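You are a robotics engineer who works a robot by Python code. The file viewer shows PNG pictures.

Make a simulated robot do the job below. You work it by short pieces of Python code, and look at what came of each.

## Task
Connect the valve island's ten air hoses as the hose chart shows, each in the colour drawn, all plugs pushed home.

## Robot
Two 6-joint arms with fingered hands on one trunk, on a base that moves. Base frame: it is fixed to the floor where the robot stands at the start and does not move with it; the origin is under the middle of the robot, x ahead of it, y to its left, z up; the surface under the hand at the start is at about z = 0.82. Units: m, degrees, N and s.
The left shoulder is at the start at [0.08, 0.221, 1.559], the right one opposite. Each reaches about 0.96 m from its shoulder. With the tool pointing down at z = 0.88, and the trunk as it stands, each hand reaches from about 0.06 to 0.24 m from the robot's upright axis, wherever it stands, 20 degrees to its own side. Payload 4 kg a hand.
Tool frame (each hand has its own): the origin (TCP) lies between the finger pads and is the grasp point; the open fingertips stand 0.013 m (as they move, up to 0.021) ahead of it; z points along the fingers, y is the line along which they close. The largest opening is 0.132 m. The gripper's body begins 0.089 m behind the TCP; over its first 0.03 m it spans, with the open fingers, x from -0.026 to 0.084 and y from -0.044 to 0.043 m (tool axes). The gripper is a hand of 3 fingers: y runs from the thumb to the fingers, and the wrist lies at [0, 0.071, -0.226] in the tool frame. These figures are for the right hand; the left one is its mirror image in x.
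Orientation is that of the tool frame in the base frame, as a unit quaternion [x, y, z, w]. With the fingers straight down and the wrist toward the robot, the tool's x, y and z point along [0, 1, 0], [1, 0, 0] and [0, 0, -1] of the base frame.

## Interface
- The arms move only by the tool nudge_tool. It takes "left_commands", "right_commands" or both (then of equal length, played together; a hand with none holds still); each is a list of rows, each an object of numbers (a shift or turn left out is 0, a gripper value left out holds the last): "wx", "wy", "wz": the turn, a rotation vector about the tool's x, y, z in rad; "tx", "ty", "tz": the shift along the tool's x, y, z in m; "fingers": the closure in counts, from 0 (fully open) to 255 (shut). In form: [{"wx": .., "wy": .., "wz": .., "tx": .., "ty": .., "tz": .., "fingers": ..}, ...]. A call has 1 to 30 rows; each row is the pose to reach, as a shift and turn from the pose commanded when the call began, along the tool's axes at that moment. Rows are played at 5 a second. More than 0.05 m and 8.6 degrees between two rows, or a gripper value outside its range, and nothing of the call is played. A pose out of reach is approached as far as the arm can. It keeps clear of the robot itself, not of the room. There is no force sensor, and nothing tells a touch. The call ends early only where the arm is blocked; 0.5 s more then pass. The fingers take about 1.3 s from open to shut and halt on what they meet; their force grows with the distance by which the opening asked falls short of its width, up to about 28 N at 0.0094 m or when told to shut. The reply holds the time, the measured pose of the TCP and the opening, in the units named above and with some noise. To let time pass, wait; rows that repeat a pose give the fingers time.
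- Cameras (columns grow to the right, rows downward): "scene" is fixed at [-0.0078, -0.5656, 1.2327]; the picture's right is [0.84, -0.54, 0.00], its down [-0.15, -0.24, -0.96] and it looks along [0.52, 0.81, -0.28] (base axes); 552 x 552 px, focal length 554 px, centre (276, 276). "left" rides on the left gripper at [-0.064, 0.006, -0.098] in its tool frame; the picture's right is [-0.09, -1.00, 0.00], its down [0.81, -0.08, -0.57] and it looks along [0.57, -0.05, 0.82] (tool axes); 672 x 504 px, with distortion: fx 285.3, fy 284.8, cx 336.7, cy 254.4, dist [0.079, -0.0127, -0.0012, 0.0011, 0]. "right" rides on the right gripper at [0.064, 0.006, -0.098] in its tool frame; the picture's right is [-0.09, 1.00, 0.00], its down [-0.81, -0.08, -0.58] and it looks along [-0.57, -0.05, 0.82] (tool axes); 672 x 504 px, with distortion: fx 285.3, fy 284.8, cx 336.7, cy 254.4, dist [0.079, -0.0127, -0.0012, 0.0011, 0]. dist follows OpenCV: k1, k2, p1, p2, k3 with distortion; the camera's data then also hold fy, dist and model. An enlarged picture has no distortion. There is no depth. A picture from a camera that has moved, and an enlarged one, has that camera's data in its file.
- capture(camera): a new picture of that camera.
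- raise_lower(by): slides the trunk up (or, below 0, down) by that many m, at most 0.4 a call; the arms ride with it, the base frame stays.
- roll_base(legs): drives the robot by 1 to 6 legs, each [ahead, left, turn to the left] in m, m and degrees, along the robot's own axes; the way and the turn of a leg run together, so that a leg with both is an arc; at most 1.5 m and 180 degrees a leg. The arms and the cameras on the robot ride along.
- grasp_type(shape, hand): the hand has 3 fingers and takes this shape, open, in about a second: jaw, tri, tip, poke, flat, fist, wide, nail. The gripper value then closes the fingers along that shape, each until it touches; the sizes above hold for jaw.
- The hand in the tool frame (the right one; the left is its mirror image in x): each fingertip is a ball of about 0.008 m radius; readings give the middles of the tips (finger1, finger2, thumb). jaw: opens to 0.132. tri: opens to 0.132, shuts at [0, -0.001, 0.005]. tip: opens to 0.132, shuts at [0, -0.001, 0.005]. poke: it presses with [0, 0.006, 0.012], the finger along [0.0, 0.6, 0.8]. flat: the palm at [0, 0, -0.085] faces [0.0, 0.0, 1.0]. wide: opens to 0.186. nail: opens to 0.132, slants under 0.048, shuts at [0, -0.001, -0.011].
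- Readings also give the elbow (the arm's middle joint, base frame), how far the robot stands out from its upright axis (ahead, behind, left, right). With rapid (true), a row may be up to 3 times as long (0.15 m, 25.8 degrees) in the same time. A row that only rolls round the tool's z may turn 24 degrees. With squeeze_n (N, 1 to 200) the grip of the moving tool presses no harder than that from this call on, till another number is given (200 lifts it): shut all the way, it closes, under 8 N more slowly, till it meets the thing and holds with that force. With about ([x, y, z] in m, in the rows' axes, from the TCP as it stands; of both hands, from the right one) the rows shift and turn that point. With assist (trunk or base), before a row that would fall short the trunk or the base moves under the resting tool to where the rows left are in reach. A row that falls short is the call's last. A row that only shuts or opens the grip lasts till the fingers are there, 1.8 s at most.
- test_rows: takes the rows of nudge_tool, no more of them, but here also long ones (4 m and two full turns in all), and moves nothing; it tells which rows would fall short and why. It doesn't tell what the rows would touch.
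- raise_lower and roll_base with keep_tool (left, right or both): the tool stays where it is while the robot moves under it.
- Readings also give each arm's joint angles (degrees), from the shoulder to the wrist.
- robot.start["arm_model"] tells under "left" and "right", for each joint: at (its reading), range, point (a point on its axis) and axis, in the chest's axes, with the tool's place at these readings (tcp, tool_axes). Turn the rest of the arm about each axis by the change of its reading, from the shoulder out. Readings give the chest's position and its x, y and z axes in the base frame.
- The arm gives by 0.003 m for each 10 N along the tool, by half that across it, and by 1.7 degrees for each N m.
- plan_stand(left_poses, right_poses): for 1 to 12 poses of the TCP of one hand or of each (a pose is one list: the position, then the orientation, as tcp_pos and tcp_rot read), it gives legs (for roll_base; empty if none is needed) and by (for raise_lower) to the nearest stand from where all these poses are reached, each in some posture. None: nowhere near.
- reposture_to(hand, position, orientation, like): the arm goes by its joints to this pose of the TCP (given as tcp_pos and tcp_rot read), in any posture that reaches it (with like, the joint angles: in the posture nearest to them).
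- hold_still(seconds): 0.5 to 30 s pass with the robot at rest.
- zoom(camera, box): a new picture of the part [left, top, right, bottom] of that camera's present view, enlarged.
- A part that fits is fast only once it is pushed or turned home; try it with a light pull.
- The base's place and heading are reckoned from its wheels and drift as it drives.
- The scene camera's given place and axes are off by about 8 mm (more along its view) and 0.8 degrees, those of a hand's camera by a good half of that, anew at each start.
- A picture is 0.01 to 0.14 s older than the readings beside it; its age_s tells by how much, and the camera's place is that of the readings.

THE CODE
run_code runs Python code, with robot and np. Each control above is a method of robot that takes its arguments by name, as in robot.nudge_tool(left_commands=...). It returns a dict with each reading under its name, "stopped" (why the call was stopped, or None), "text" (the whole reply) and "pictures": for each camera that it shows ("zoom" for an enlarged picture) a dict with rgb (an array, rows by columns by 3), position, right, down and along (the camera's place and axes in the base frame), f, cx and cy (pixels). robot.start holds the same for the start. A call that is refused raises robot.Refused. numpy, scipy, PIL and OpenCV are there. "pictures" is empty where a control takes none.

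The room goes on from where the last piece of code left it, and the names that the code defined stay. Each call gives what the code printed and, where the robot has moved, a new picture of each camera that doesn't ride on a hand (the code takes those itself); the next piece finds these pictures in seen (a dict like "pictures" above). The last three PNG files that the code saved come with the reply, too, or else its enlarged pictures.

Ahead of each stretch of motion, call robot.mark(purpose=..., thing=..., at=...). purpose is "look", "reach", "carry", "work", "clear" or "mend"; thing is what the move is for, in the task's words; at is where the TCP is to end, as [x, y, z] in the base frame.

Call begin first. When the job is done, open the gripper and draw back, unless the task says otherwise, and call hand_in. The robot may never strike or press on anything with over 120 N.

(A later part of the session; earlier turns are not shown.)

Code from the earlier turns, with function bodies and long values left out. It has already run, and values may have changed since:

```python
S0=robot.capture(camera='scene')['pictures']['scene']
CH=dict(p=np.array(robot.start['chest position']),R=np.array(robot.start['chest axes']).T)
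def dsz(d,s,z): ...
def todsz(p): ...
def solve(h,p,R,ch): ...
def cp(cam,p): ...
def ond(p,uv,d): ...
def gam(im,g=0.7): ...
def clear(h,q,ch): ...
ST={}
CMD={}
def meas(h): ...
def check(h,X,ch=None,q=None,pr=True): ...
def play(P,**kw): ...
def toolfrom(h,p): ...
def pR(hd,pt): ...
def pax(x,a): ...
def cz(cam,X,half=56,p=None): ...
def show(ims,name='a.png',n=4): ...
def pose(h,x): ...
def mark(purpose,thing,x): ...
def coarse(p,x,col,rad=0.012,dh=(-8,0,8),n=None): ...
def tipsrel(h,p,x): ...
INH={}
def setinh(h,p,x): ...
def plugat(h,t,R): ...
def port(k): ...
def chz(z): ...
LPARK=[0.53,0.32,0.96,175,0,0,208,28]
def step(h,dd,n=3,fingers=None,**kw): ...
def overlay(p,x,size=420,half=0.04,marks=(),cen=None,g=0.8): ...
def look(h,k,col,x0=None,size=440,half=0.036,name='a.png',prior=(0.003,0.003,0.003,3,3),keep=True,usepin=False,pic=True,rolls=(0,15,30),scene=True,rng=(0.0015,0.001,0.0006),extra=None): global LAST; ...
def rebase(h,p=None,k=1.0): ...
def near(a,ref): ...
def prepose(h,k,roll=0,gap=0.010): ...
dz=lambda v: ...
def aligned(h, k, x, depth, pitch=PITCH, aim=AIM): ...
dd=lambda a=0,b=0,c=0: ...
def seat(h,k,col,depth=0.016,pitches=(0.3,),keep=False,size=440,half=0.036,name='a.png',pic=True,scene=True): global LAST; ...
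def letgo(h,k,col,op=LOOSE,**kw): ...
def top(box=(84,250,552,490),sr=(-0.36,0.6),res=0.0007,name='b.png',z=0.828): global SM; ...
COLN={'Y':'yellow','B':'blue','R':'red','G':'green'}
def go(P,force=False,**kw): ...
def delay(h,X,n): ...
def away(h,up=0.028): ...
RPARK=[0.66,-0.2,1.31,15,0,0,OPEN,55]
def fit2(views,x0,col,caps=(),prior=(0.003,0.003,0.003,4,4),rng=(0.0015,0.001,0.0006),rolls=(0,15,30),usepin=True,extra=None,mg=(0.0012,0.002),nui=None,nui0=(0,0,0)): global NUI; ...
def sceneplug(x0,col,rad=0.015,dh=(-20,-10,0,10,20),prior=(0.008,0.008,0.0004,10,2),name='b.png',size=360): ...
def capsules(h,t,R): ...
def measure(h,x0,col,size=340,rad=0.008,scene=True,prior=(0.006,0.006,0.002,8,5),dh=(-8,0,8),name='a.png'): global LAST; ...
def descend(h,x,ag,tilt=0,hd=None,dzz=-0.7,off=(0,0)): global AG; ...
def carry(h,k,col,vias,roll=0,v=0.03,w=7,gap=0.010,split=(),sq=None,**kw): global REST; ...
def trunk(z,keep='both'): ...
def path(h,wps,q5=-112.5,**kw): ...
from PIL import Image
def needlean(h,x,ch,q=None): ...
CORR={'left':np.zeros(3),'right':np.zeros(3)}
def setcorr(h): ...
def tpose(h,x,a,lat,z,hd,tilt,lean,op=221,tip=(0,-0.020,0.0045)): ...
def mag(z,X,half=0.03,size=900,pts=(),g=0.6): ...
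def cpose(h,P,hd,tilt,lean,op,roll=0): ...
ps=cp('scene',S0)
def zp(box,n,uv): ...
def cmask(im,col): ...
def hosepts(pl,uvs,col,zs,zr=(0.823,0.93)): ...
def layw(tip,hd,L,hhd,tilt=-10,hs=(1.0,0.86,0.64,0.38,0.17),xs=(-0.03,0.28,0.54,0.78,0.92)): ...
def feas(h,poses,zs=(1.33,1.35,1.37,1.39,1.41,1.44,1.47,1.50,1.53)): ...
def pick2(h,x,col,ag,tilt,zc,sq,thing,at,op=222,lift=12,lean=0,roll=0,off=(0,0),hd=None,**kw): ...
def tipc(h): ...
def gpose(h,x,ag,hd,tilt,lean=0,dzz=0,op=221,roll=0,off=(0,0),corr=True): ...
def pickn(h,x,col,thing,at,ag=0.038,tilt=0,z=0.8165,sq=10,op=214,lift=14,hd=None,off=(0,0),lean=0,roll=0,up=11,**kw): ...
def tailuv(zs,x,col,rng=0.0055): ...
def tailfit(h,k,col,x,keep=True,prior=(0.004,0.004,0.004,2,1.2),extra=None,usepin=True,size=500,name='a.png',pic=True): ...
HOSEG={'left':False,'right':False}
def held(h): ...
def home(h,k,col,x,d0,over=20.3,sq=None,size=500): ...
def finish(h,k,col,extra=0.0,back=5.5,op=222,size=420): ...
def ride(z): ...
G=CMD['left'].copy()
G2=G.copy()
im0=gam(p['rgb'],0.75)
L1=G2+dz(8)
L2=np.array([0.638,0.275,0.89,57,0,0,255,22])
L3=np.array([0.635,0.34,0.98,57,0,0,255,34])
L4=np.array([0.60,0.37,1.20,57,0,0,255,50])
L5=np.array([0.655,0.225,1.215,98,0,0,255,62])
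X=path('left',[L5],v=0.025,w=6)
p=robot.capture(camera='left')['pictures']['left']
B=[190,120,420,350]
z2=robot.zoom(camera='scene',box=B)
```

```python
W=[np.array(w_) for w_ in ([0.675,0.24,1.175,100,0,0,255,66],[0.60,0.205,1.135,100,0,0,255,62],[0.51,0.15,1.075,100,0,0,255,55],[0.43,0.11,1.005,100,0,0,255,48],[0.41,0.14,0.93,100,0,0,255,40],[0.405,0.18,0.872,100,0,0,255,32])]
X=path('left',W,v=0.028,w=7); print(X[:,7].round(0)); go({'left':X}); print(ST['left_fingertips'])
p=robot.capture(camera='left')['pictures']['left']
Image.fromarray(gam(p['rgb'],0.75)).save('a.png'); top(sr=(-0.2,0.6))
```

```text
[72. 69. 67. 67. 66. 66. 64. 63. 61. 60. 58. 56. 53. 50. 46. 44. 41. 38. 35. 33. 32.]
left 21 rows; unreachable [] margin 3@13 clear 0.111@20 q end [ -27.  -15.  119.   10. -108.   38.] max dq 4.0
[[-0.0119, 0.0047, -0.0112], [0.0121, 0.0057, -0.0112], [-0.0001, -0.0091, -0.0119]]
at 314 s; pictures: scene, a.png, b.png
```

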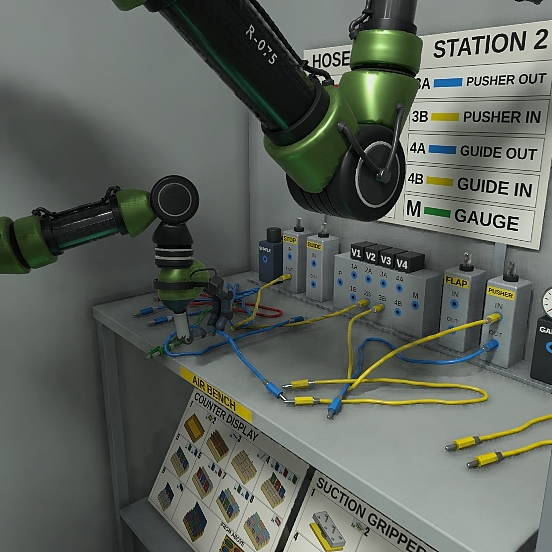

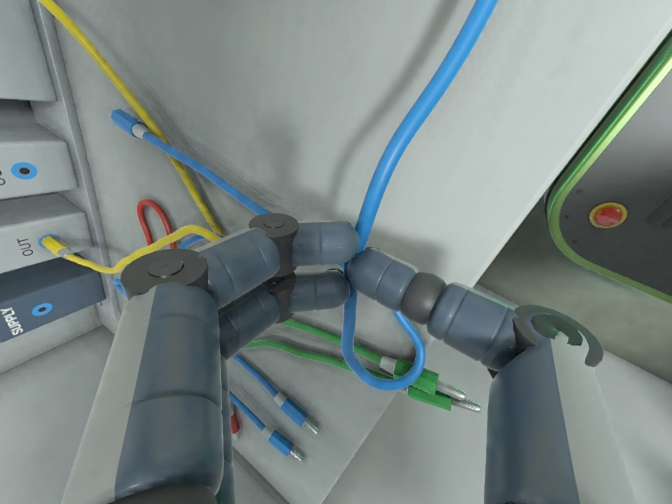

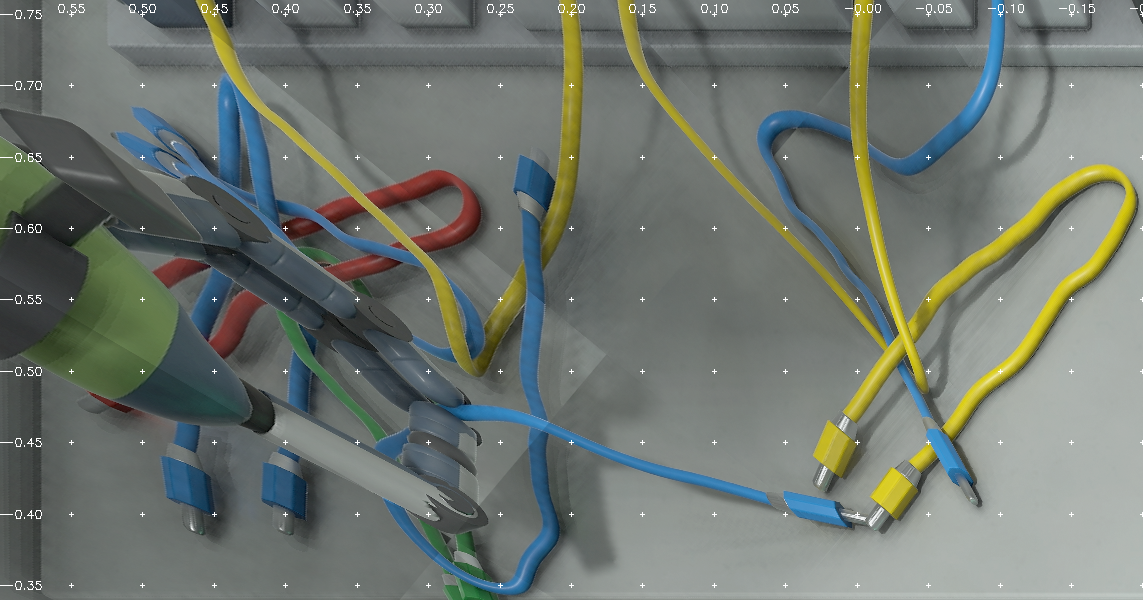

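```python
c=CMD['left'].copy(); R1=c.copy(); R1[6]=205; R1[2]-=0.010; R1[7]=28; R1b=R1.copy(); R1b[6]=175; R2=R1b.copy(); R2[:3]+=[0.0,0.0,0.04]; R2[3]=85; R2[7]=32
Ha=np.array([0.56,0.215,0.868,-6,0,0,200,0])
X=np.vstack([[R1,R1b],path('left',[R2,np.array([0.48,0.20,0.905,40,0,0,190,18]),Ha],v=0.04,w=8,start=R1b)]); print(X[:,7].round(0))
mark('reach','blue hose plug',Ha-dz(40)); go({'left':X}); HOSEG['left']=False
x=measure('left',[0.635,0.205,0.826,-8,-10],'B',size=500,rad=0.02,prior=(0.008,0.008,0.003,10,6),dh=(-16,-8,0,8,16)); setcorr('left')
pl=cp('left',LAST['p'])
Image.fromarray(gam(LAST['p']['rgb'],0.75)).save('b.png'); top(sr=(-0.2,0.6),name='c.png')
```

```text
[28. 28. 30. 34. 38. 40. 41. 41. 41. 40. 38. 35. 31. 26. 20. 15.  9.  3.  1.  0.]
left 20 rows; unreachable [] margin 2@9 clear 0.106@0 q end [ -21.   17.   82.  -40. -107.  -85.] max dq 9.0
lp12/18 lb63/72 lf2/25 sp10/24 sb11/72 sf1/21 sd [0.8 0.7 0.4 0.3 0.4] shift [-0.1  0.1 -0.2] 
 plug [  0.6452   0.2113   0.8288  -0.0326 -10.9041  20.6651] centre z 0.8342
corr [ 0.4 -0.7 -1.4] meas-vis [-0.5  0.1 -0.7]
at 319 s; pictures: scene, a.png, b.png, c.png
```

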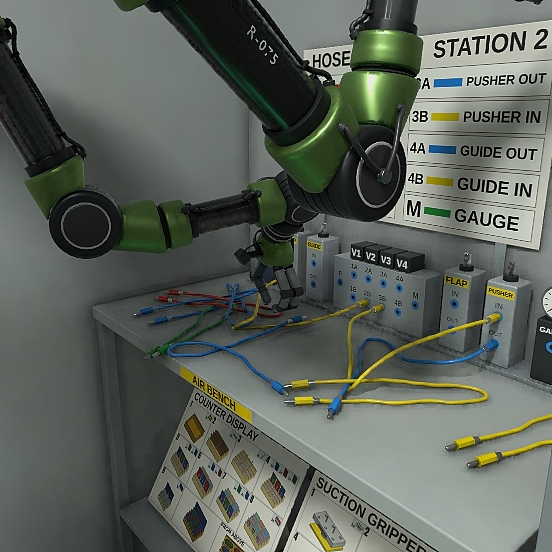

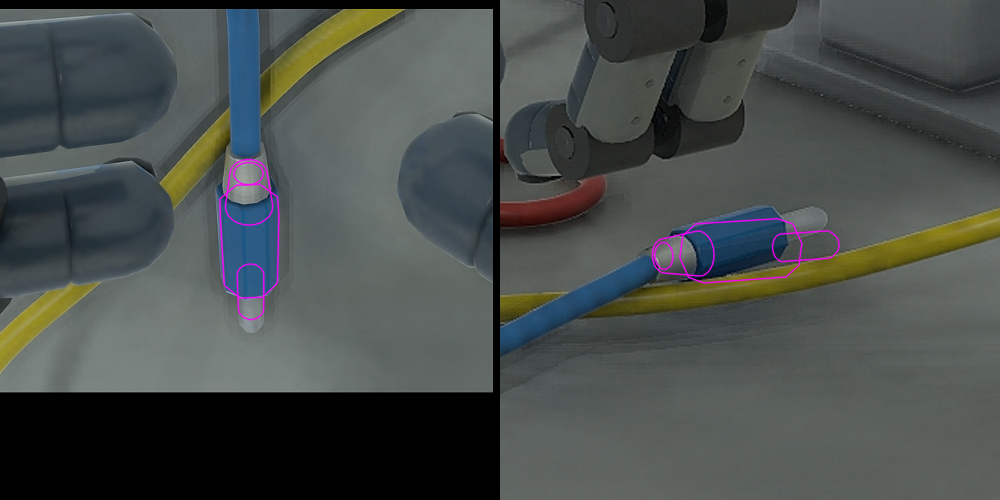

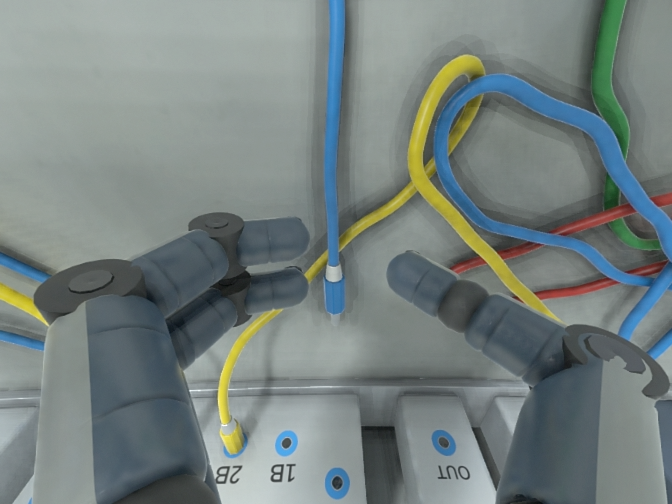

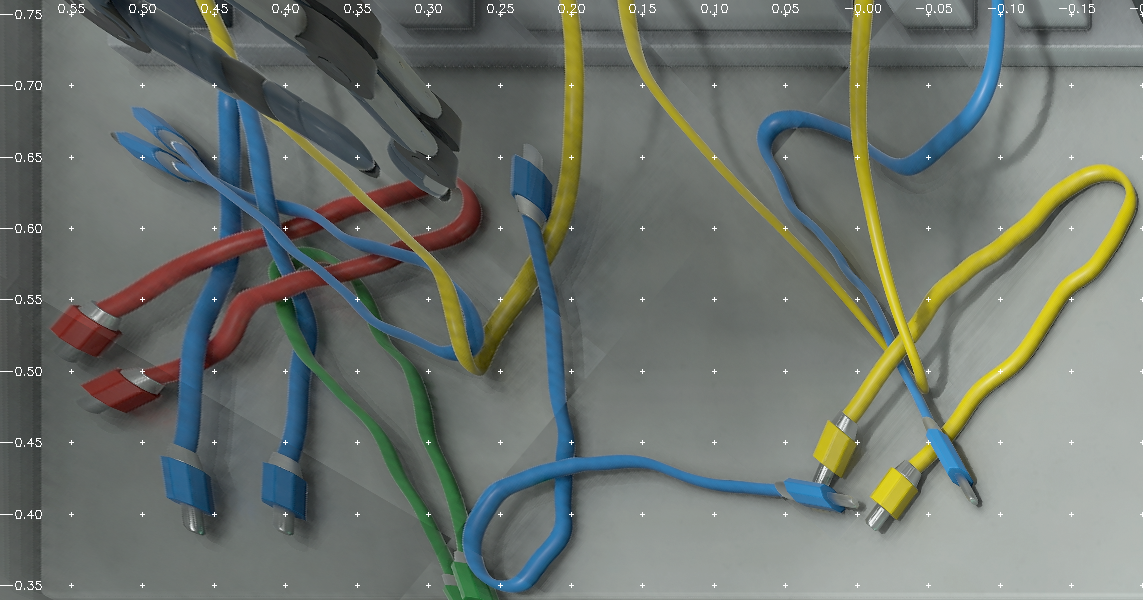

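```python
x=measure('left',[0.642,0.211,0.835,0,0],'B',size=560,rad=0.003,prior=(0.005,0.005,0.004,6,6),dh=(-3,0,3)); setcorr('left'); pl=cp('left',LAST['p'])
o=hosepts(pl,[(385,211),(350,235),(315,268),(275,312),(245,338)],'Y',cz('scene',dsz(0.60,0.2,0.835),half=46,p=S0),zr=(0.822,0.87))
```

```text
lp13/22 lb66/76 lf22/23 lh10/10 sp26/27 sb19/73 sf13/21 sh7/9 sd [0.6 0.7 0.3 0.2 0.3] shift [ 0.1 -0.3 -0.8] 
 plug [ 0.6407  0.2107  0.8364  0.2159 -0.7498  9.5671] centre z 0.8368
corr [ 0.3 -0.4 -0.8] meas-vis [-0.6  0.4 -0.1]
(np.int64(384), np.int64(211)) [([0.5631, 0.2388, 0.8255], 'dia 6.4')]
(np.int64(350), np.int64(234)) []
(np.int64(315), np.int64(268)) [([0.5963, 0.1995, 0.833], 'dia 5.6')]
(np.int64(270), np.int64(315)) [([0.6244, 0.1708, 0.8435], 'dia 4.4')]
(np.int64(244), np.int64(338)) [([0.6355, 0.155, 0.8515], 'dia 5.8')]
at 319 s; pictures: a.png
```

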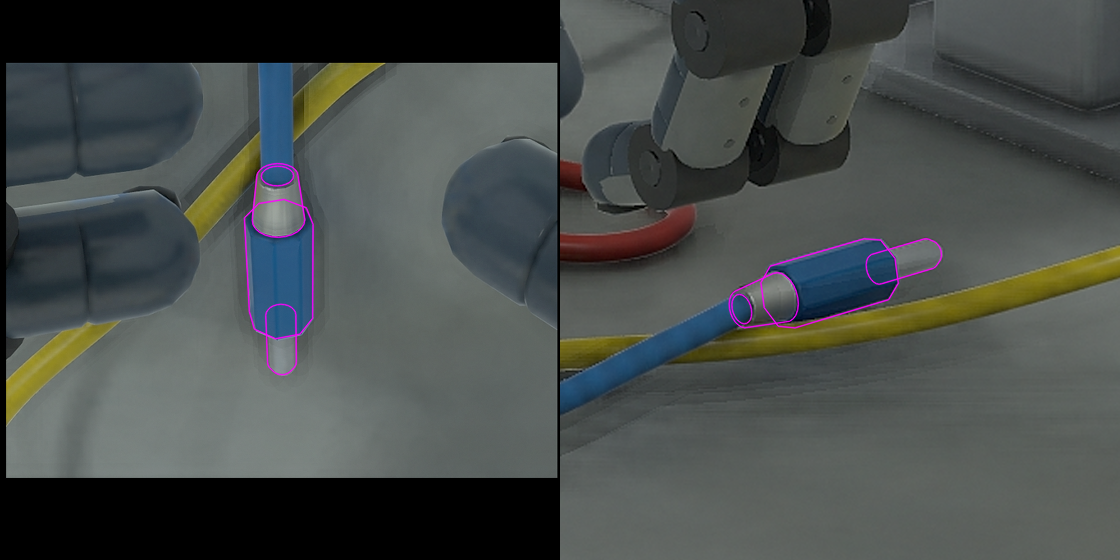

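```python
def pinch(h,x,col,thing,at,a=0.079,zc=None,P=None,hd=None,tilt=0,roll=0,lean=0,op=224,sq=10,lift=(0,0,20),turn=0,up=14,size=500,fit=True,droop=10,dlean=0):
    hd=near(x[3],CMD[h][3]) if hd is None else hd; g=pax(x,a) if P is None else np.array(P,float)
    if zc is not None: g[2]=zc
    G=gpose(h,np.r_[g,hd,0],0,hd,tilt,lean,0,op=op,roll=roll); U=G+dz(up); U[7]=max(lean,0.4*CMD[h][7])
    X=path(h,[U,G],v=0.016,w=6,auto=False); X[:,6]=np.minimum(CMD[h][6]+50*(1+np.arange(len(X))),op); G2=G.copy(); G2[6]=255
    mark('reach',thing,G); go({h:np.vstack([X,G2])},squeeze_n=sq); HOSEG[h]=True; print('pressed',((todsz(meas(h)[0])-G[:3])*1000).round(1),ST[h+'_fingertips'])
    mark('carry',thing,at); E=G2+dd(*lift); E[3]+=turn; E[7]+=dlean; M=G2+0.25*(E-G2)
    go({h:path(h,[M,E],v=0.011,w=5,auto=False)}); print(ST[h+'_fingertips'])
    if fit: return hosefit(h,col,np.linalg.norm(g-x[:3]),size=size,droop=droop)
def hosefit(h,col,a,size=500,droop=10,yaw=8,rad=0.012,name='a.png'):
    sg=1 if h=='left' else -1; t,R=meas(h); d0=np.array([sg*np.cos(np.radians(yaw)),-np.sin(np.radians(yaw)),np.sin(np.radians(droop))]); d0/=np.linalg.norm(d0)
    INH[h]=(tipc(h)+[0,0,-0.001]+(a-0.0517)*(0.5*d0+0.5*np.array([sg,0,0]))+0.0517*d0,d0)
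    x=measure(h,plugat(h,t,R),col,size=size,rad=rad,prior=(0.006,0.006,0.006,8,8),dh=(-12,-6,0,6,12),name=name)
    pp=dict(LAST['p']); pp['position']=pp['position']+NUI; setinh(h,pp,x); return x
xb=x.copy()
x=pinch('left',xb,'B','blue hose plug to GUIDE OUT',port('GUIDE_OUT')-[0.08,0,0],a=0.079,zc=0.8330,size=560)
```

```text
left 6 rows; unreachable [] margin 8@1 clear 0.084@4 q end [ -21.   19.   71.  -38. -104.  -74.] max dq 4.0
pressed [-2.6  0.6  1.2] [[-0.0115, 0.0082, -0.0103], [0.0119, 0.0081, -0.0101], [-0.0004, -0.0097, -0.011]]
left 2 rows; unreachable [] margin 9@1 clear 0.094@0 q end [ -21.   19.   75.  -39. -106.  -76.] max dq 2.0
[[-0.0115, 0.0082, -0.0103], [0.0119, 0.0081, -0.0101], [-0.0004, -0.0097, -0.011]]
lp3/4 lb47/62 lf1/32 sd [1.7 0.9 1.3 0.5 0.9] shift [-0.8  0.2 -0.7] 
 plug [  0.6536   0.2297   0.8377  11.663  -16.9527  18.343 ] centre z 0.8461
in hand: tip [ 90.6 -20.    3.9] dir [ 0.939 -0.187  0.288]
at 323 s; pictures: scene, a.png
```

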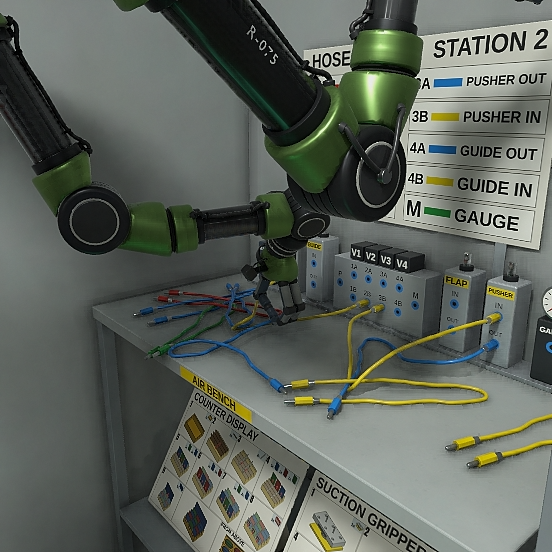

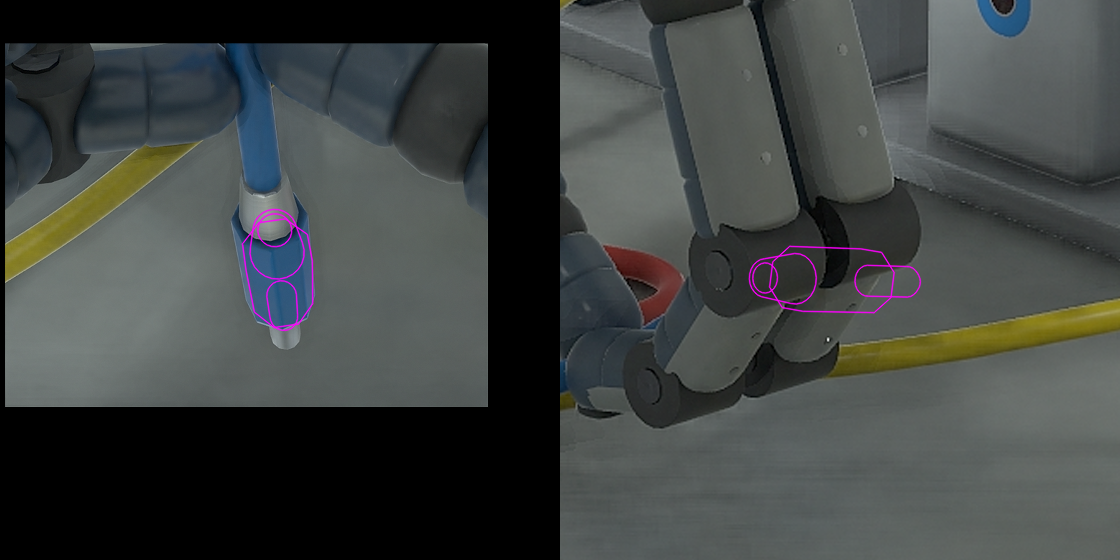

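```python
def score_of(info): return sum(int(w.split('/')[0][2:]) for w in info.split(' sd')[0].split())
def hosefit(h,col,a,size=500,droops=(-6,0,6,12,18),yaw=10,name='a.png',scene=True,**kw):
    sg=1 if h=='left' else -1; p=robot.capture(camera=h)['pictures'][h]; t,R=toolfrom(h,p); zr=zs=None; best=None; caps=capsules(h,t,R)
    def ex(y):
        T=R.T@(dsz(*pax(y,0.0517))-t); d_=R.T@pR(y[3],y[4])[:,0]; return [(T[2]-(tipc(h)[2]+0.001+0.7*(abs(T[0])-0.008)*d_[2]))/0.002]
    for dr in droops:
        d0=np.array([sg*np.cos(np.radians(yaw)),-np.sin(np.radians(yaw)),np.sin(np.radians(dr))]); d0/=np.linalg.norm(d0)
        INH[h]=(tipc(h)+(a-0.0517)*(0.7*d0+0.3*np.array([sg,0,0]))+0.0517*d0,d0); x0=plugat(h,t,R)
        if zr is None: X=dsz(*pax(x0,0.03)); zr=cz(h,X,half=72,p=p); zs=cz('scene',X,half=46,p=S0)
        x1=coarse(zr,x0,col,rad=0.009,dh=(-10,-5,0,5,10))
        x,info=fit2([zr,zs] if scene else [zr],x1,col,caps,prior=(0.005,0.005,0.005,8,6),rng=(0.0025,0.0012,0.0007),rolls=(22.5,),extra=ex)
        if best is None or score_of(info)>best[0]: best=(score_of(info),x,info)
    _,x,info=best; print(info,x.round(4)); setinh(h,p,x); show([overlay(zr,x,size,0.045),overlay(zs,x,size,0.045)],name)
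    global LAST; LAST=dict(p=p,zr=zr,zs=zs,x=x,t=t,R=R); return x
x=hosefit('left','B',0.081,size=560)
```

```text
lp15/15 lb54/76 lf26/29 lh12/12 sd [1.  0.3 0.6 0.2 0.4] [ 0.6446  0.2276  0.8497 12.9275 -3.0949  9.4727]
in hand: tip [ 80.8 -18.3  -7.3] dir [ 0.975 -0.218  0.051]
at 323 s; pictures: a.png
```

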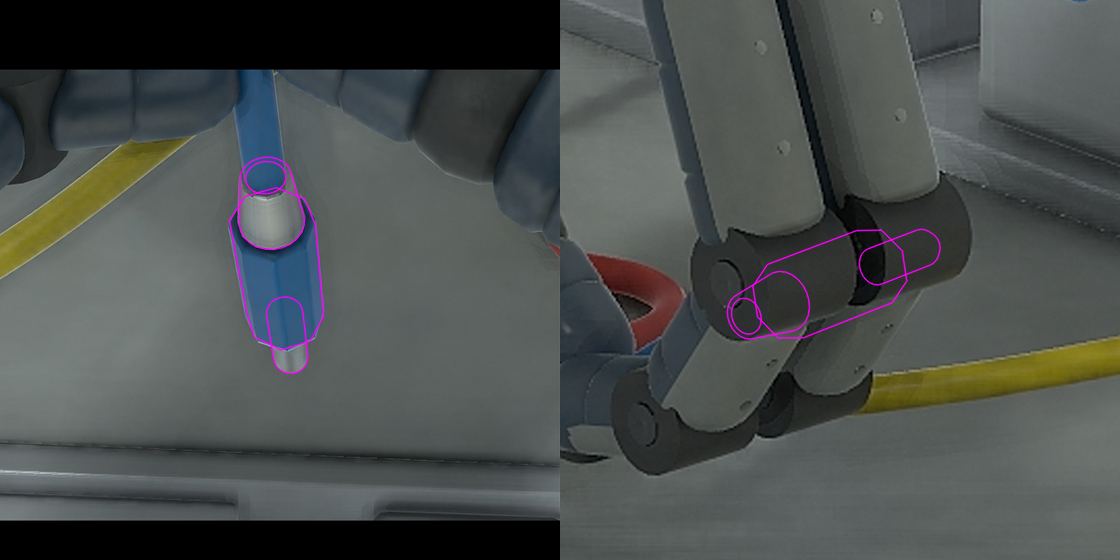

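```python
def hcarry(h,k,col,vias,roll=0,v=0.025,w=6,gap=0.014,split=(),size=520):
    rebase(h,LAST['p']); pre=prepose(h,k,roll,gap); pre[3]=near(pre[3],0); print('pre',pre.round(3))
    X=path(h,list(vias)+[pre],v=v,w=w); assert X[-1,7]<0.05,X[:,7]
    go({h:X}); print(ST[h+'_fingertips'])
    return look(h,k,col,usepin=True,prior=(0.004,0.004,0.004,5,5),rolls=(22,7,37),size=size,half=0.045,rng=(0.003,0.0018,0.001,0.0006))
x=hcarry('left','GUIDE_OUT','B',[np.array([0.598,0.255,0.856,-7,3,0,255,0])],size=560)
```

```text
pre [  0.637   0.288   0.855 -12.564   3.384   0.    255.      0.   ]
left 7 rows; unreachable [] margin 10@0 clear 0.109@0 q end [-11.  23.  72. -40. -89. -92.] max dq 4.0
[[-0.0115, 0.0082, -0.0103], [0.0114, 0.0069, -0.0101], [-0.0004, -0.0097, -0.011]]
ring 84 [-0.6 -3.9 -1. ] lp13/15 lb55/74 lf28/28 lh11/11 sp21/22 sb13/16 sd [0.2 0.1 0.1 0.2 0.2] 
 tip-port [-20.1   1.9   1.1] hd,pitch,roll [ 3.4 -0.7 51.1] | vs model [-4.4  3.9  2.3  3.1 -1. ] | tool-cmd [-1.7 -2.4 -0.8] [ 0.27 -0.11  0.18] lean -3.1
at 324 s; pictures: scene, a.png
```

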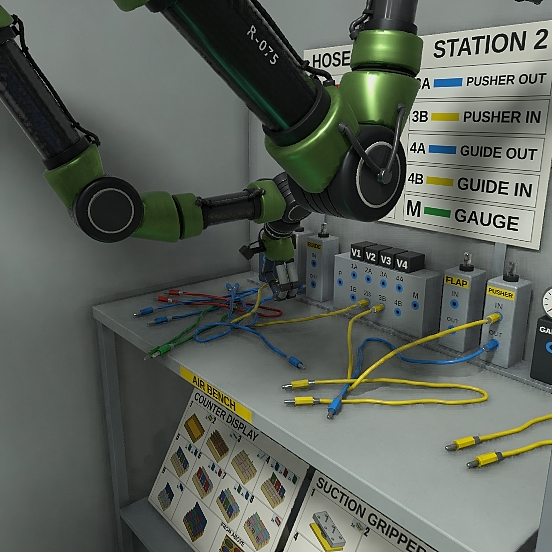

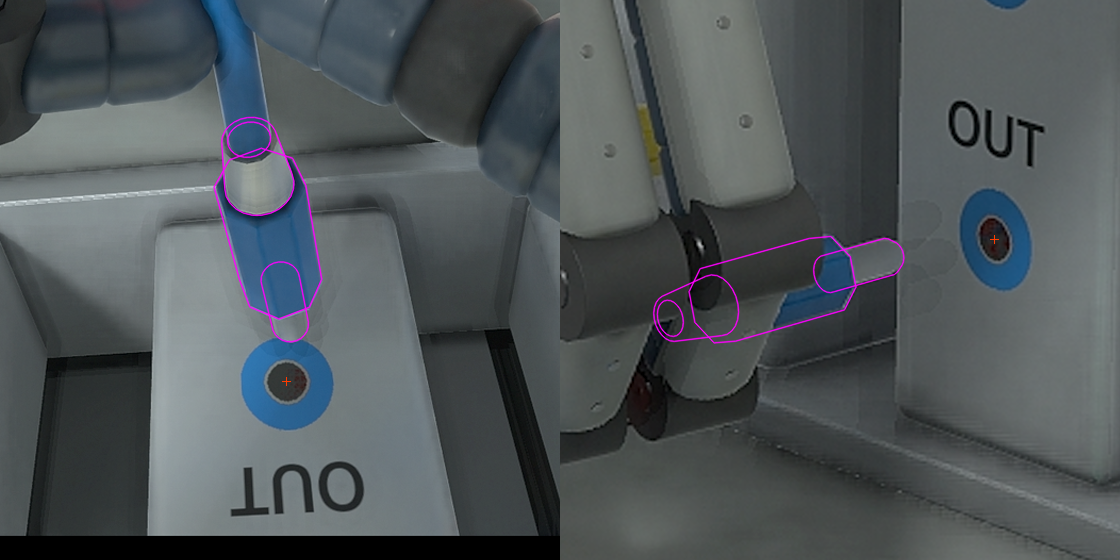

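```python
def start(h,k,col,x,depth=7.0,size=520):
    y=aligned(h,k,x,0,pitch=0.8,aim=np.array([0,0,0.0])); mark('work',COLN[col]+' hose plug into '+k.replace('PUSH','PUSHER').replace('SUP','SUPPLY').replace('_',' '),y+dd(depth))
    g=(x[0]-port(k)[0])*1000; ds=[v for v in (-12,-6,-2,1.5,4.5) if v>g+3]+[depth]
    X=np.array([y+dd(v) for v in ds]); b,Q=check(h,X); assert not b
    play({h:X}); print(ST[h+'_fingertips'])
    return look(h,k,col,usepin=False,prior=(0.004,0.004,0.004,5,5),rolls=(22,7,37),size=size,half=0.045,rng=(0.003,0.0018,0.001,0.0006))
x=start('left','GUIDE_OUT','B',x,size=560)
```

```text
left 6 rows; unreachable [] margin 30@0 clear 0.096@5 q end [-10.  26.  67. -39. -84. -93.] max dq 2.0
[[-0.0115, 0.0082, -0.0103], [0.0114, 0.0069, -0.0101], [-0.0004, -0.0097, -0.011]]
ring 65 [-1.  -2.9 -1.4] lb48/72 lf28/29 lh11/12 sb22/24 sd [0.2 0.3 0.2 0.4 0.3] 
 tip-port [ 3.8 -0.6  0.4] hd,pitch,roll [-1.4 -0.5  5.9] | vs model [-1.9 -0.7  0.2 -1.1 -1.3] | tool-cmd [-3.1 -1.8 -0.5] [-0.05 -0.17  0.27] lean -2.7
at 326 s; pictures: scene, a.png
```

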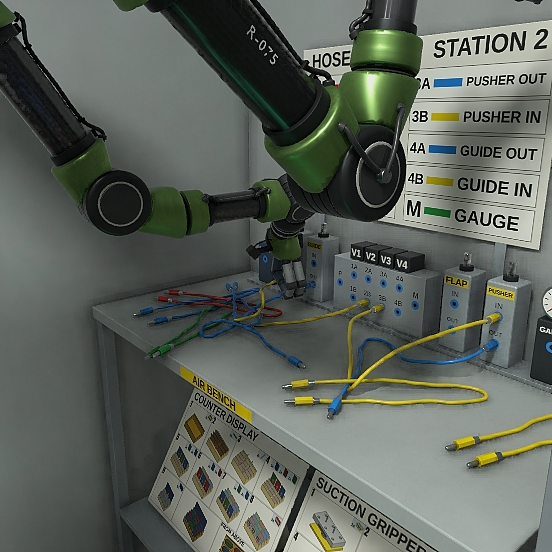

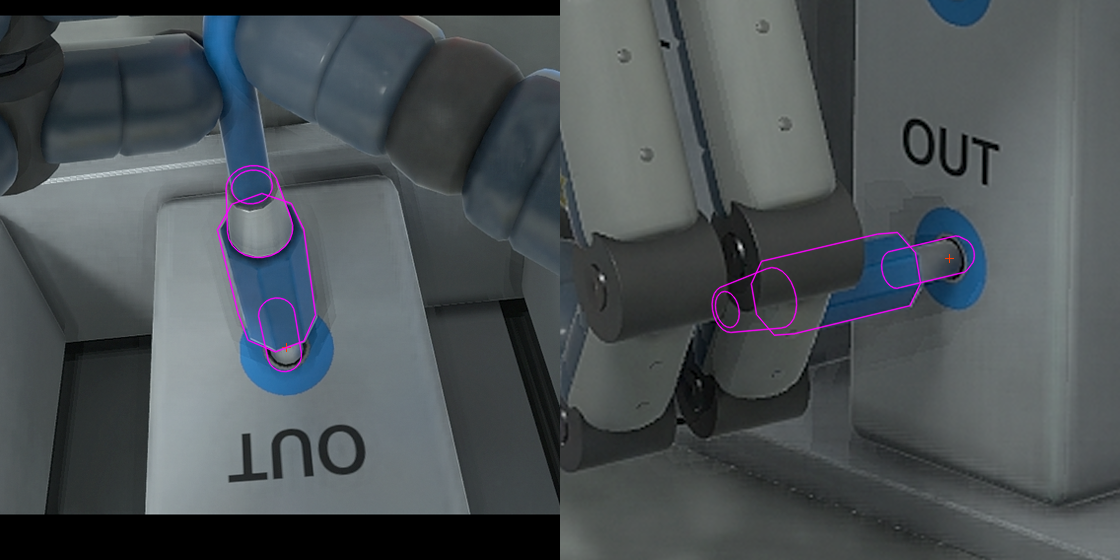

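```python
def slide(h,k,col,x,more=None,size=520):
    t,R=LAST['t'],LAST['R']; CORR[h]=CMD[h][:3]-todsz(t); cen=todsz(t+R@tipc(h)); dp=x[0]-port(k)[0]
    more=np.clip(0.007-dp,0,0.004) if more is None else more
    xs=np.r_[port(k)+[0.005,0,0],0,1.5]; a0=xs[0]-cen[0]-more; c=CMD[h].copy(); e=(cen-pax(xs,a0))*1000; roll=c[5]
    A=np.linspace(a0,0.0395,max(5,int((a0-0.0395)/0.009)+2))[1:]; X=[c+dd(more*1000)] if more>0.001 else []
    for a_ in A:
        f=np.clip((a_-0.045)/(a0-0.045),0,1); op=245 if a_>0.067 else 241 if a_>0.061 else 236 if a_>0.054 else 226
        X.append(gpose(h,xs,a_,c[3]*f+(1-f)*(1.0 if h=='left' else -1.0)*0,c[4]*f+(1-f)*8.0,0,e[2]*f-(1-f)*1.5,op=op,off=(0,e[1]*f),roll=roll))
    X=np.array(X); mark('reach',COLN[col]+' hose plug',X[-1]); go({h:X}); print(ST[h+'_fingertips']); HOSEG[h]=False
    x=seat(h,k,col,0.005,pitches=(5,1.5,-2.5),size=size,half=0.04,keep=True); CORR[h]=CMD[h][:3]-todsz(LAST['t'])
    print('tips',tipsrel(h,dict(LAST['p'],position=LAST['p']['position']+LAST['t']-toolfrom(h,LAST['p'])[0]),x).round(1).tolist()); return x
def regrip(h,k,col,x,ag=0.0392,sq=25,size=520,dzz=-0.3):
    G=gpose(h,x,ag,x[3]+(-1.5 if h=='left' else 1.5),x[4]+4.2,0,dzz,op=226,roll=CMD[h][5]); G2=G.copy(); G2[6]=255
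    go({h:np.array([G,G2])},squeeze_n=sq); print(ST[h+'_fingertips'])
    x=seat(h,k,col,x[0]-port(k)[0],pitches=(x[4],x[4]-3),size=size,half=0.04,keep=True); print((INH[h][0]*1000).round(1),INH[h][1].round(3)); return x
x=slide('left','GUIDE_OUT','B',x,size=560)
```

```text
left 5 rows; unreachable [] margin 28@3 clear 0.051@4 q end [-10.  35.  50. -41. -87. -75.] max dq 5.0
[[-0.0124, 0.017, -0.0104], [0.0116, 0.0161, -0.0109], [-0.0012, -0.0166, -0.012]]
ring 69 [-0.3 -1.9 -0.7] lb62/72 lf20/22 lh8/11 sb18/24 sf7/8 sh7/8 sd [0.2 0.2 0.2 0.3 0.4] 
 DEPTH 5.3 [-0.2 -0.1] hd,pitch [1.3 4.3] | tool-cmd [-1.7 -0.8  0. ] [-0.12 -0.27  0.13] lean -3.4
tips [[51.0, -15.9, -1.4], [27.1, -15.6, 0.5], [39.1, 17.4, 0.9]]
at 328 s; pictures: scene, a.png
```

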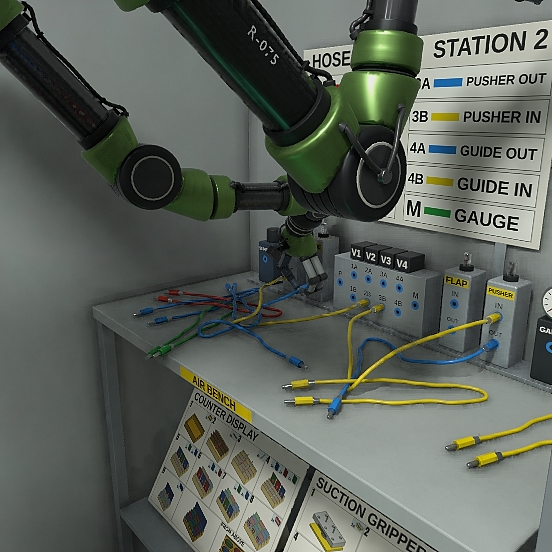

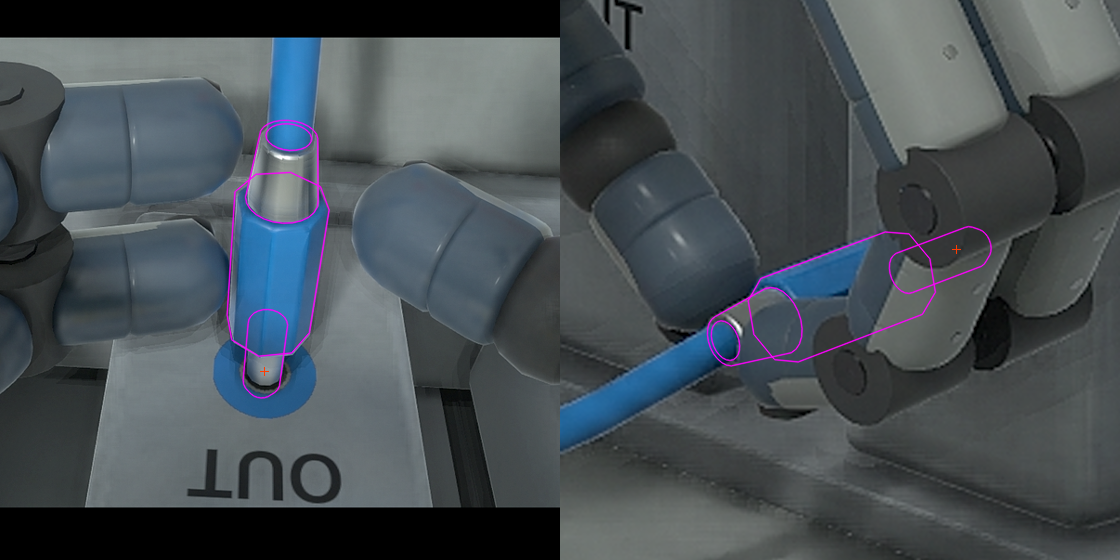

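```python
def regrip(h,k,col,x,ag=0.0392,sq=25,size=520,dzz=-0.3):
    G=gpose(h,x,ag,x[3]+(-1.2 if h=='left' else 1.2),x[4]+4.0,0,dzz,op=226,roll=CMD[h][5]); e=G-CMD[h]
    small=np.abs(e[:3]).max()<0.0011 and np.abs(e[3:5]).max()<1.5; G2=(CMD[h] if small else G).copy(); G2[6]=255
    go({h:np.array([G2] if small else [G,G2])},squeeze_n=sq); print('adj',(e[:3]*1000).round(1),e[3:5].round(1),ST[h+'_fingertips'])
    x=seat(h,k,col,x[0]-port(k)[0],pitches=(x[4],x[4]-3),size=size,half=0.04,keep=True); print((INH[h][0]*1000).round(1),INH[h][1].round(3)); return x
x=regrip('left','GUIDE_OUT','B',x); d0=x[0]-port('GUIDE_OUT')[0]; assert 0.003<d0<0.008 and abs(x[3])<7 and abs(x[4])<8
x=home('left','GUIDE_OUT','B',x,d0,over=21.0,size=560)
```

```text
left 2 rows; unreachable [] margin 28@0 clear 0.052@0 q end [-10.  35.  51. -41. -87. -74.] max dq 0.0
adj [-0.7 -2.  -1.3] [0.1 0.3] [[-0.0122, 0.01, -0.011], [0.0125, 0.0117, -0.0109], [-0.0006, -0.0111, -0.0133]]
ring 68 [-0.4 -2.  -0.8] lb35/46 lf11/15 lh10/11 sb17/18 sf6/6 sh0/2 sd [0.2 0.2 0.2 0.3 0.4] 
 DEPTH 4.8 [ 0.1 -0.2] hd,pitch [3.1 3.9] | tool-cmd [-2.4 -1.5 -0.3] [ 0.28 -0.34 -0.22] lean -3.4
[39.4 -2.7 -9.9] [ 0.996 -0.047  0.071]
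left 7 rows; unreachable [] margin 28@0 clear 0.027@6 q end [ -9.  42.  40. -40. -84. -76.] max dq 1.0
[[-0.0121, 0.0108, -0.0108], [0.0125, 0.0117, -0.0109], [0.0005, -0.0105, -0.0144]]
ring 64 [-0.8 -2.  -1.1] lb19/22 lf4/17 lh3/12 sb13/16 sf6/8 sh1/3 sd [0.3 0.3 0.4 0.5 0.6] 
 DEPTH 13.1 [-0.1  0.2] hd,pitch [-0.1  2.5] | tool-cmd [-9.  -1.  -2.9] [ 0.01 -0.34  0.28] lean -0.5
at 331 s; pictures: scene, a.png
```

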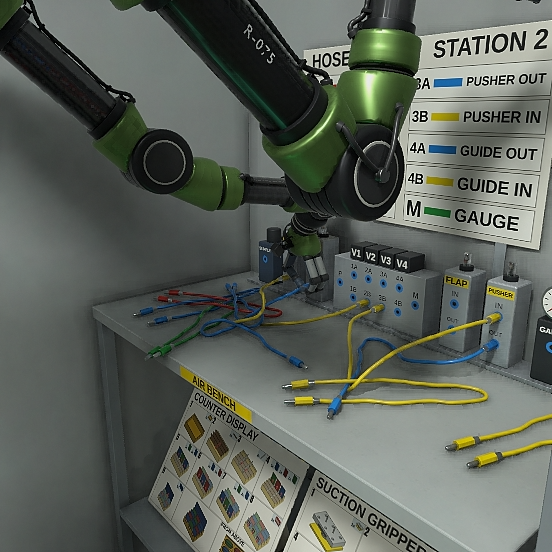

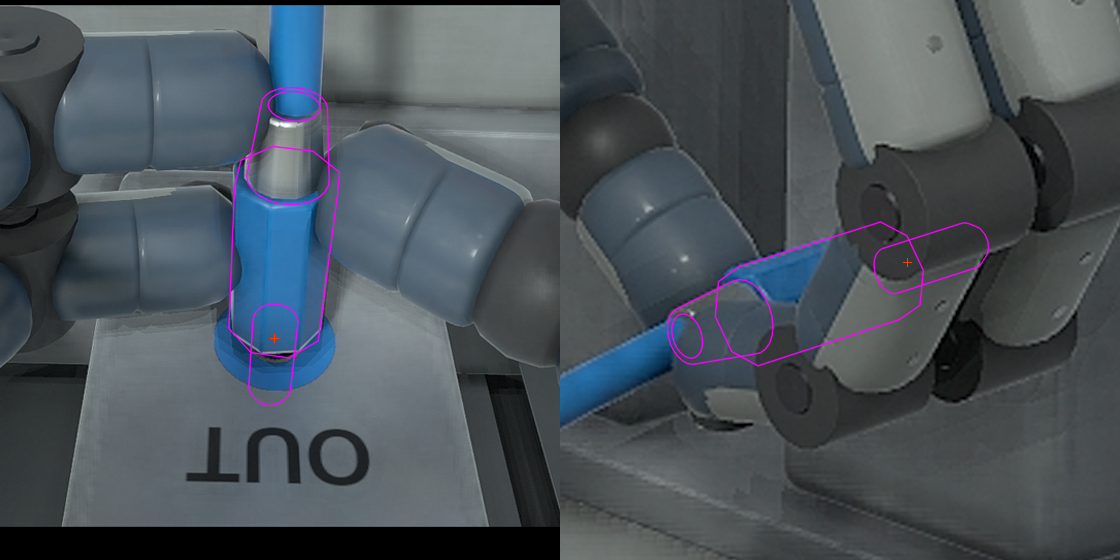

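```python
step('left',[-0.8,0,2.2],2)
x=seat('left','GUIDE_OUT','B',0.0155,pitches=(0.3,2),size=560,keep=True)
```

```text
ring 61 [-0.9 -1.6 -1.2] lb21/29 lf13/17 lh7/10 sb10/17 sf7/9 sh1/2 sd [0.2 0.4 0.4 0.5 0.6] 
 DEPTH 15.8 [-0.2 -0.1] hd,pitch [0.3 1. ] | tool-cmd [-5.4 -1.3 -3.9] [ 0.03 -0.26  0.23] lean -2.4
at 331 s; pictures: scene, a.png
```

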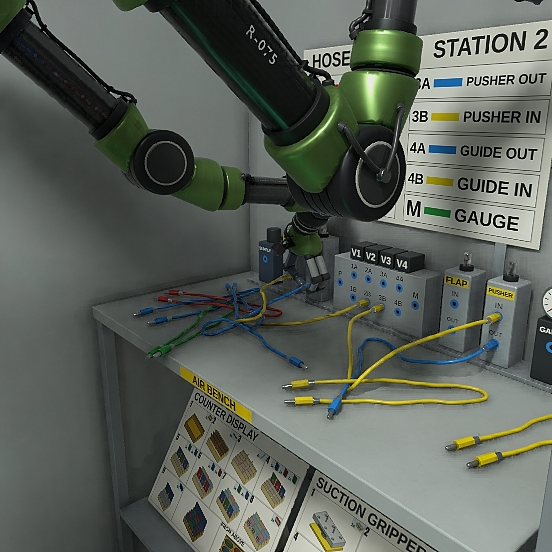

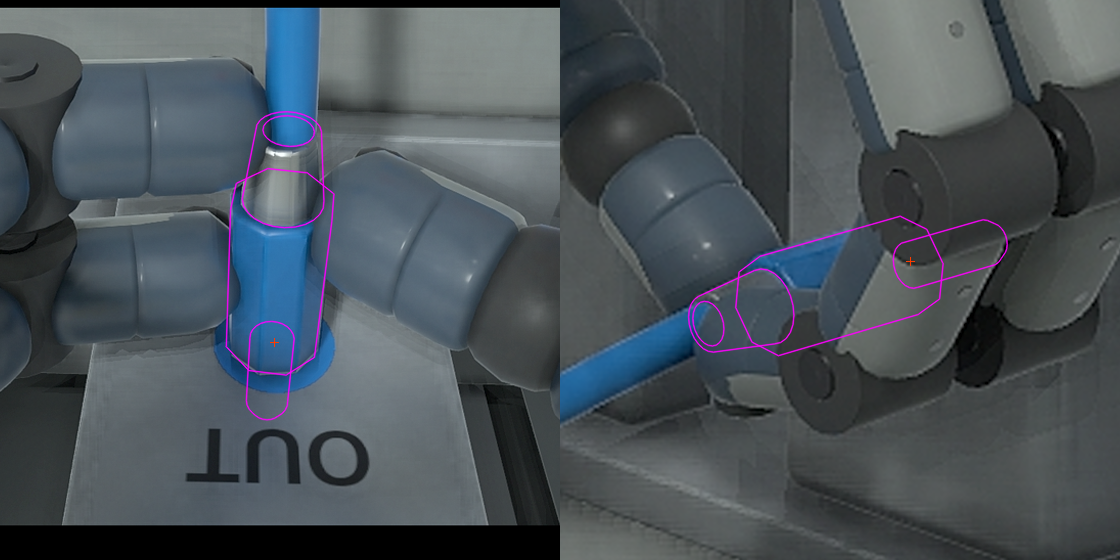

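```python
c=CMD['left'].copy(); play({'left':np.array([c+dd(-2.5,0,-1.2),c+dd(-5.0,0,-2.2)])})
x=seat('left','GUIDE_OUT','B',pitches=(0.3,),pic=False); assert x[0]-port('GUIDE_OUT')[0]>0.015
x=letgo('left','GUIDE_OUT','B',op=222,size=500)
top(name='b.png')
```

```text
ring 61 [-0.8 -2.7 -1.1] lb24/28 lf11/17 lh8/11 sb11/17 sf7/9 sh1/2 sd [0.3 0.3 0.4 0.5 0.6] 
 DEPTH 16.0 [-0.2 -0.2] hd,pitch [0.1 0.7] | tool-cmd [-1.3 -1.2 -1.3] [ 0.03 -0.04  0.18] lean -3.9
ring 63 [-0.8 -2.7 -1.1] lb43/47 lf23/23 lh10/11 sb14/16 sf10/11 sh8/8 sd [0.2 0.2 0.3 0.3 0.5] 
 DEPTH 15.7 [-0.1 -0.4] hd,pitch [0.7 0.4] | tool-cmd [-2.2 -1.7 -1.6] [-0.02 -0.11  0.2 ] lean -3.5
at 334 s; pictures: scene, a.png, b.png
```

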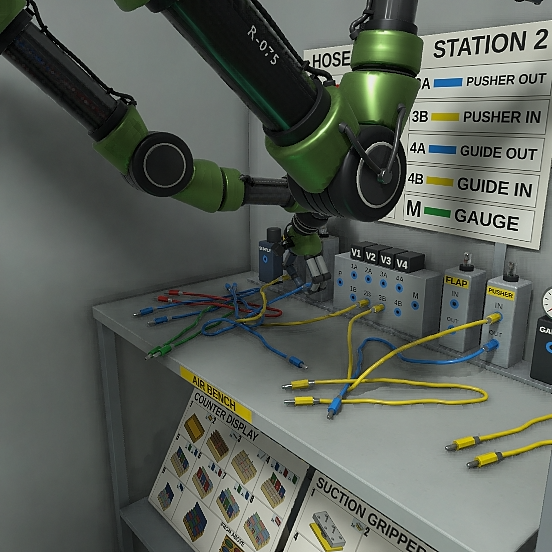

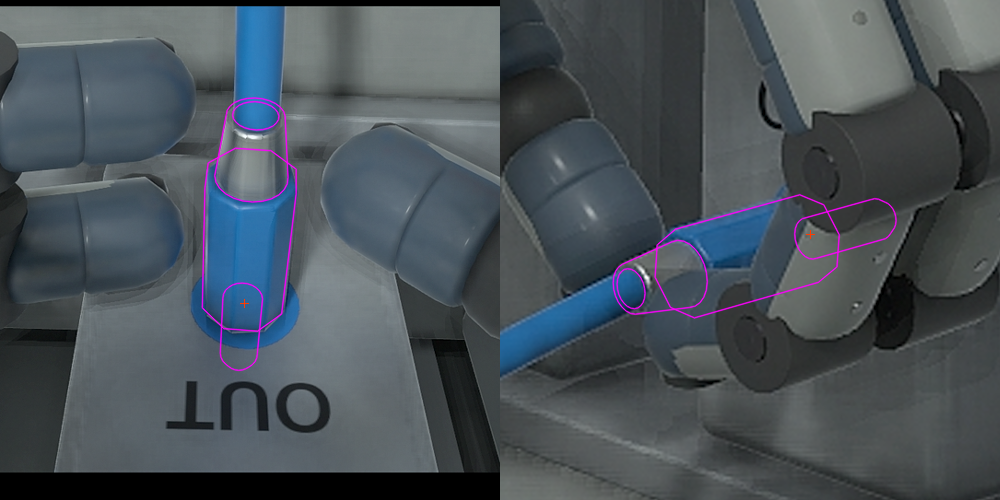

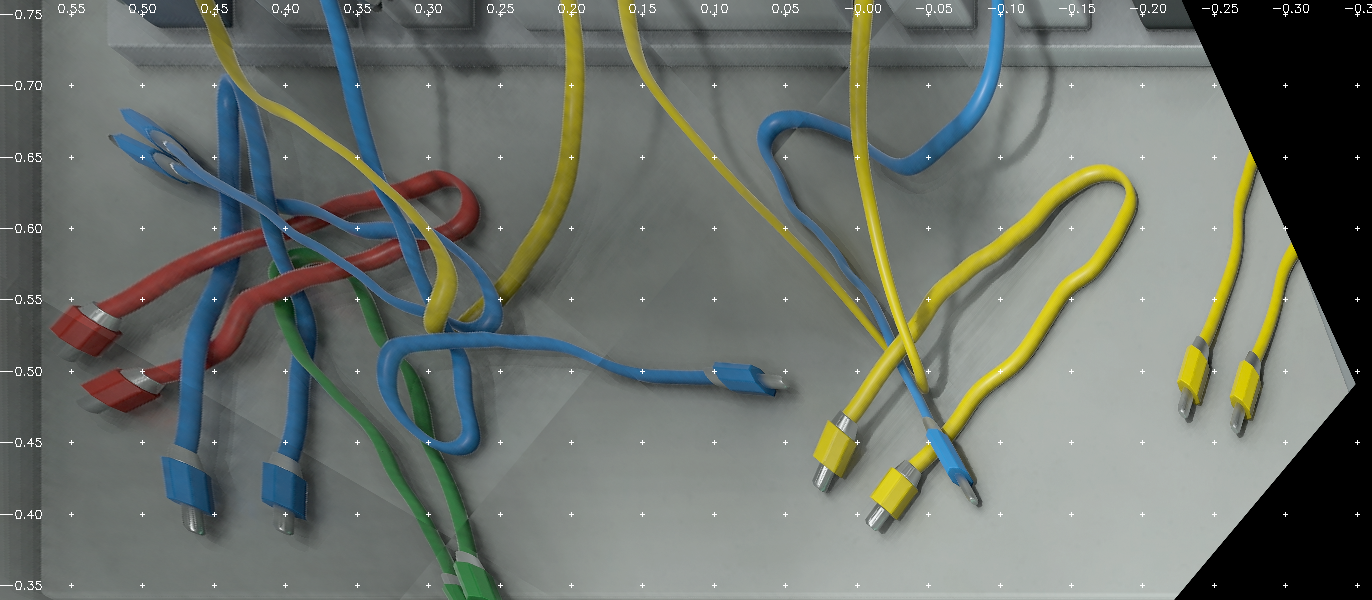

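```python
print(LPARK,RPARK,CMD['right'].round(3),CH['p'])
x4=sceneplug([0.47,-0.229,0.8278,163,0],'Y'); g=pax(x4,0.082); print(g)
H4=np.array([g[0],g[1],0.866,-197,0,8,208,0]); G4=H4.copy(); G4[2]=0.8165
INH['right']=(np.array([-0.081,-0.016,-0.003]),np.array([-0.97,-0.2,0.12])/np.linalg.norm([-0.97,-0.2,0.12]))
pre=prepose('right','4B',25); print(pre.round(3))
INH['right']=(np.array([-0.039,-0.002,-0.009]),np.array([-0.997,-0.03,0.07])); fin=prepose('right','4B',25)+dd(31)
feas('right',[H4,G4,pre,fin])
for zt in (1.42,1.45,1.48):
    q=solve('right',*pose('right',G4),chz(zt)); print(zt,None if q is None else (q.round(0),round(clear('right',q,chz(zt)),3)))
```

```text
[0.53, 0.32, 0.96, 175, 0, 0, 208, 28] [0.66, -0.2, 1.31, 15, 0, 0, 208, 55] [  0.66   -0.2     1.382  15.     -0.      0.    208.     55.   ] [0.0052 0.0991 1.4246]
[  0.4705  -0.2264   0.8274 162.3517  -0.8591  37.7437] sp53/55 sb60/94 sd [0.6 0.4 0.5 0.5 0.4]
[ 0.5486 -0.2512  0.8286]
[  0.642   0.062   0.854   7.519  11.673  25.    255.      0.   ]
1.33  99/ -114 |  93/ -107 |  85/ -100 |  57/  -98
1.35  96/ -111 |  90/ -105 |  82/  -97 |  54/  -94
1.37  94/ -108 |  87/ -102 |  80/  -94 |  50/  -91
1.39  92/ -106 |  84/  -99 |  77/  -91 |  45/  -87
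1.41  89/ -103 |  81/  -96 |  74/  -88 |  40/  -83
1.44  84/  -99 |  76/  -92 |  69/  -83 |  28/  -75
1.47  79/  -95 |  70/  -87 |  62/  -78 |    --    
1.5  74/  -90 |  62/  -83 |  55/  -72 |    --    
1.53  67/  -86 |  54/  -77 |  46/  -66 |    --    
1.42 (array([ 20.,  14.,  79.,  32., -95.,  89.]), np.float64(0.042))
1.45 (array([ 20.,  15.,  74.,  32., -90.,  86.]), np.float64(0.042))
1.48 (array([ 20.,  16.,  67.,  32., -86.,  83.]), np.float64(0.042))
at 334 s; pictures: b.png
```

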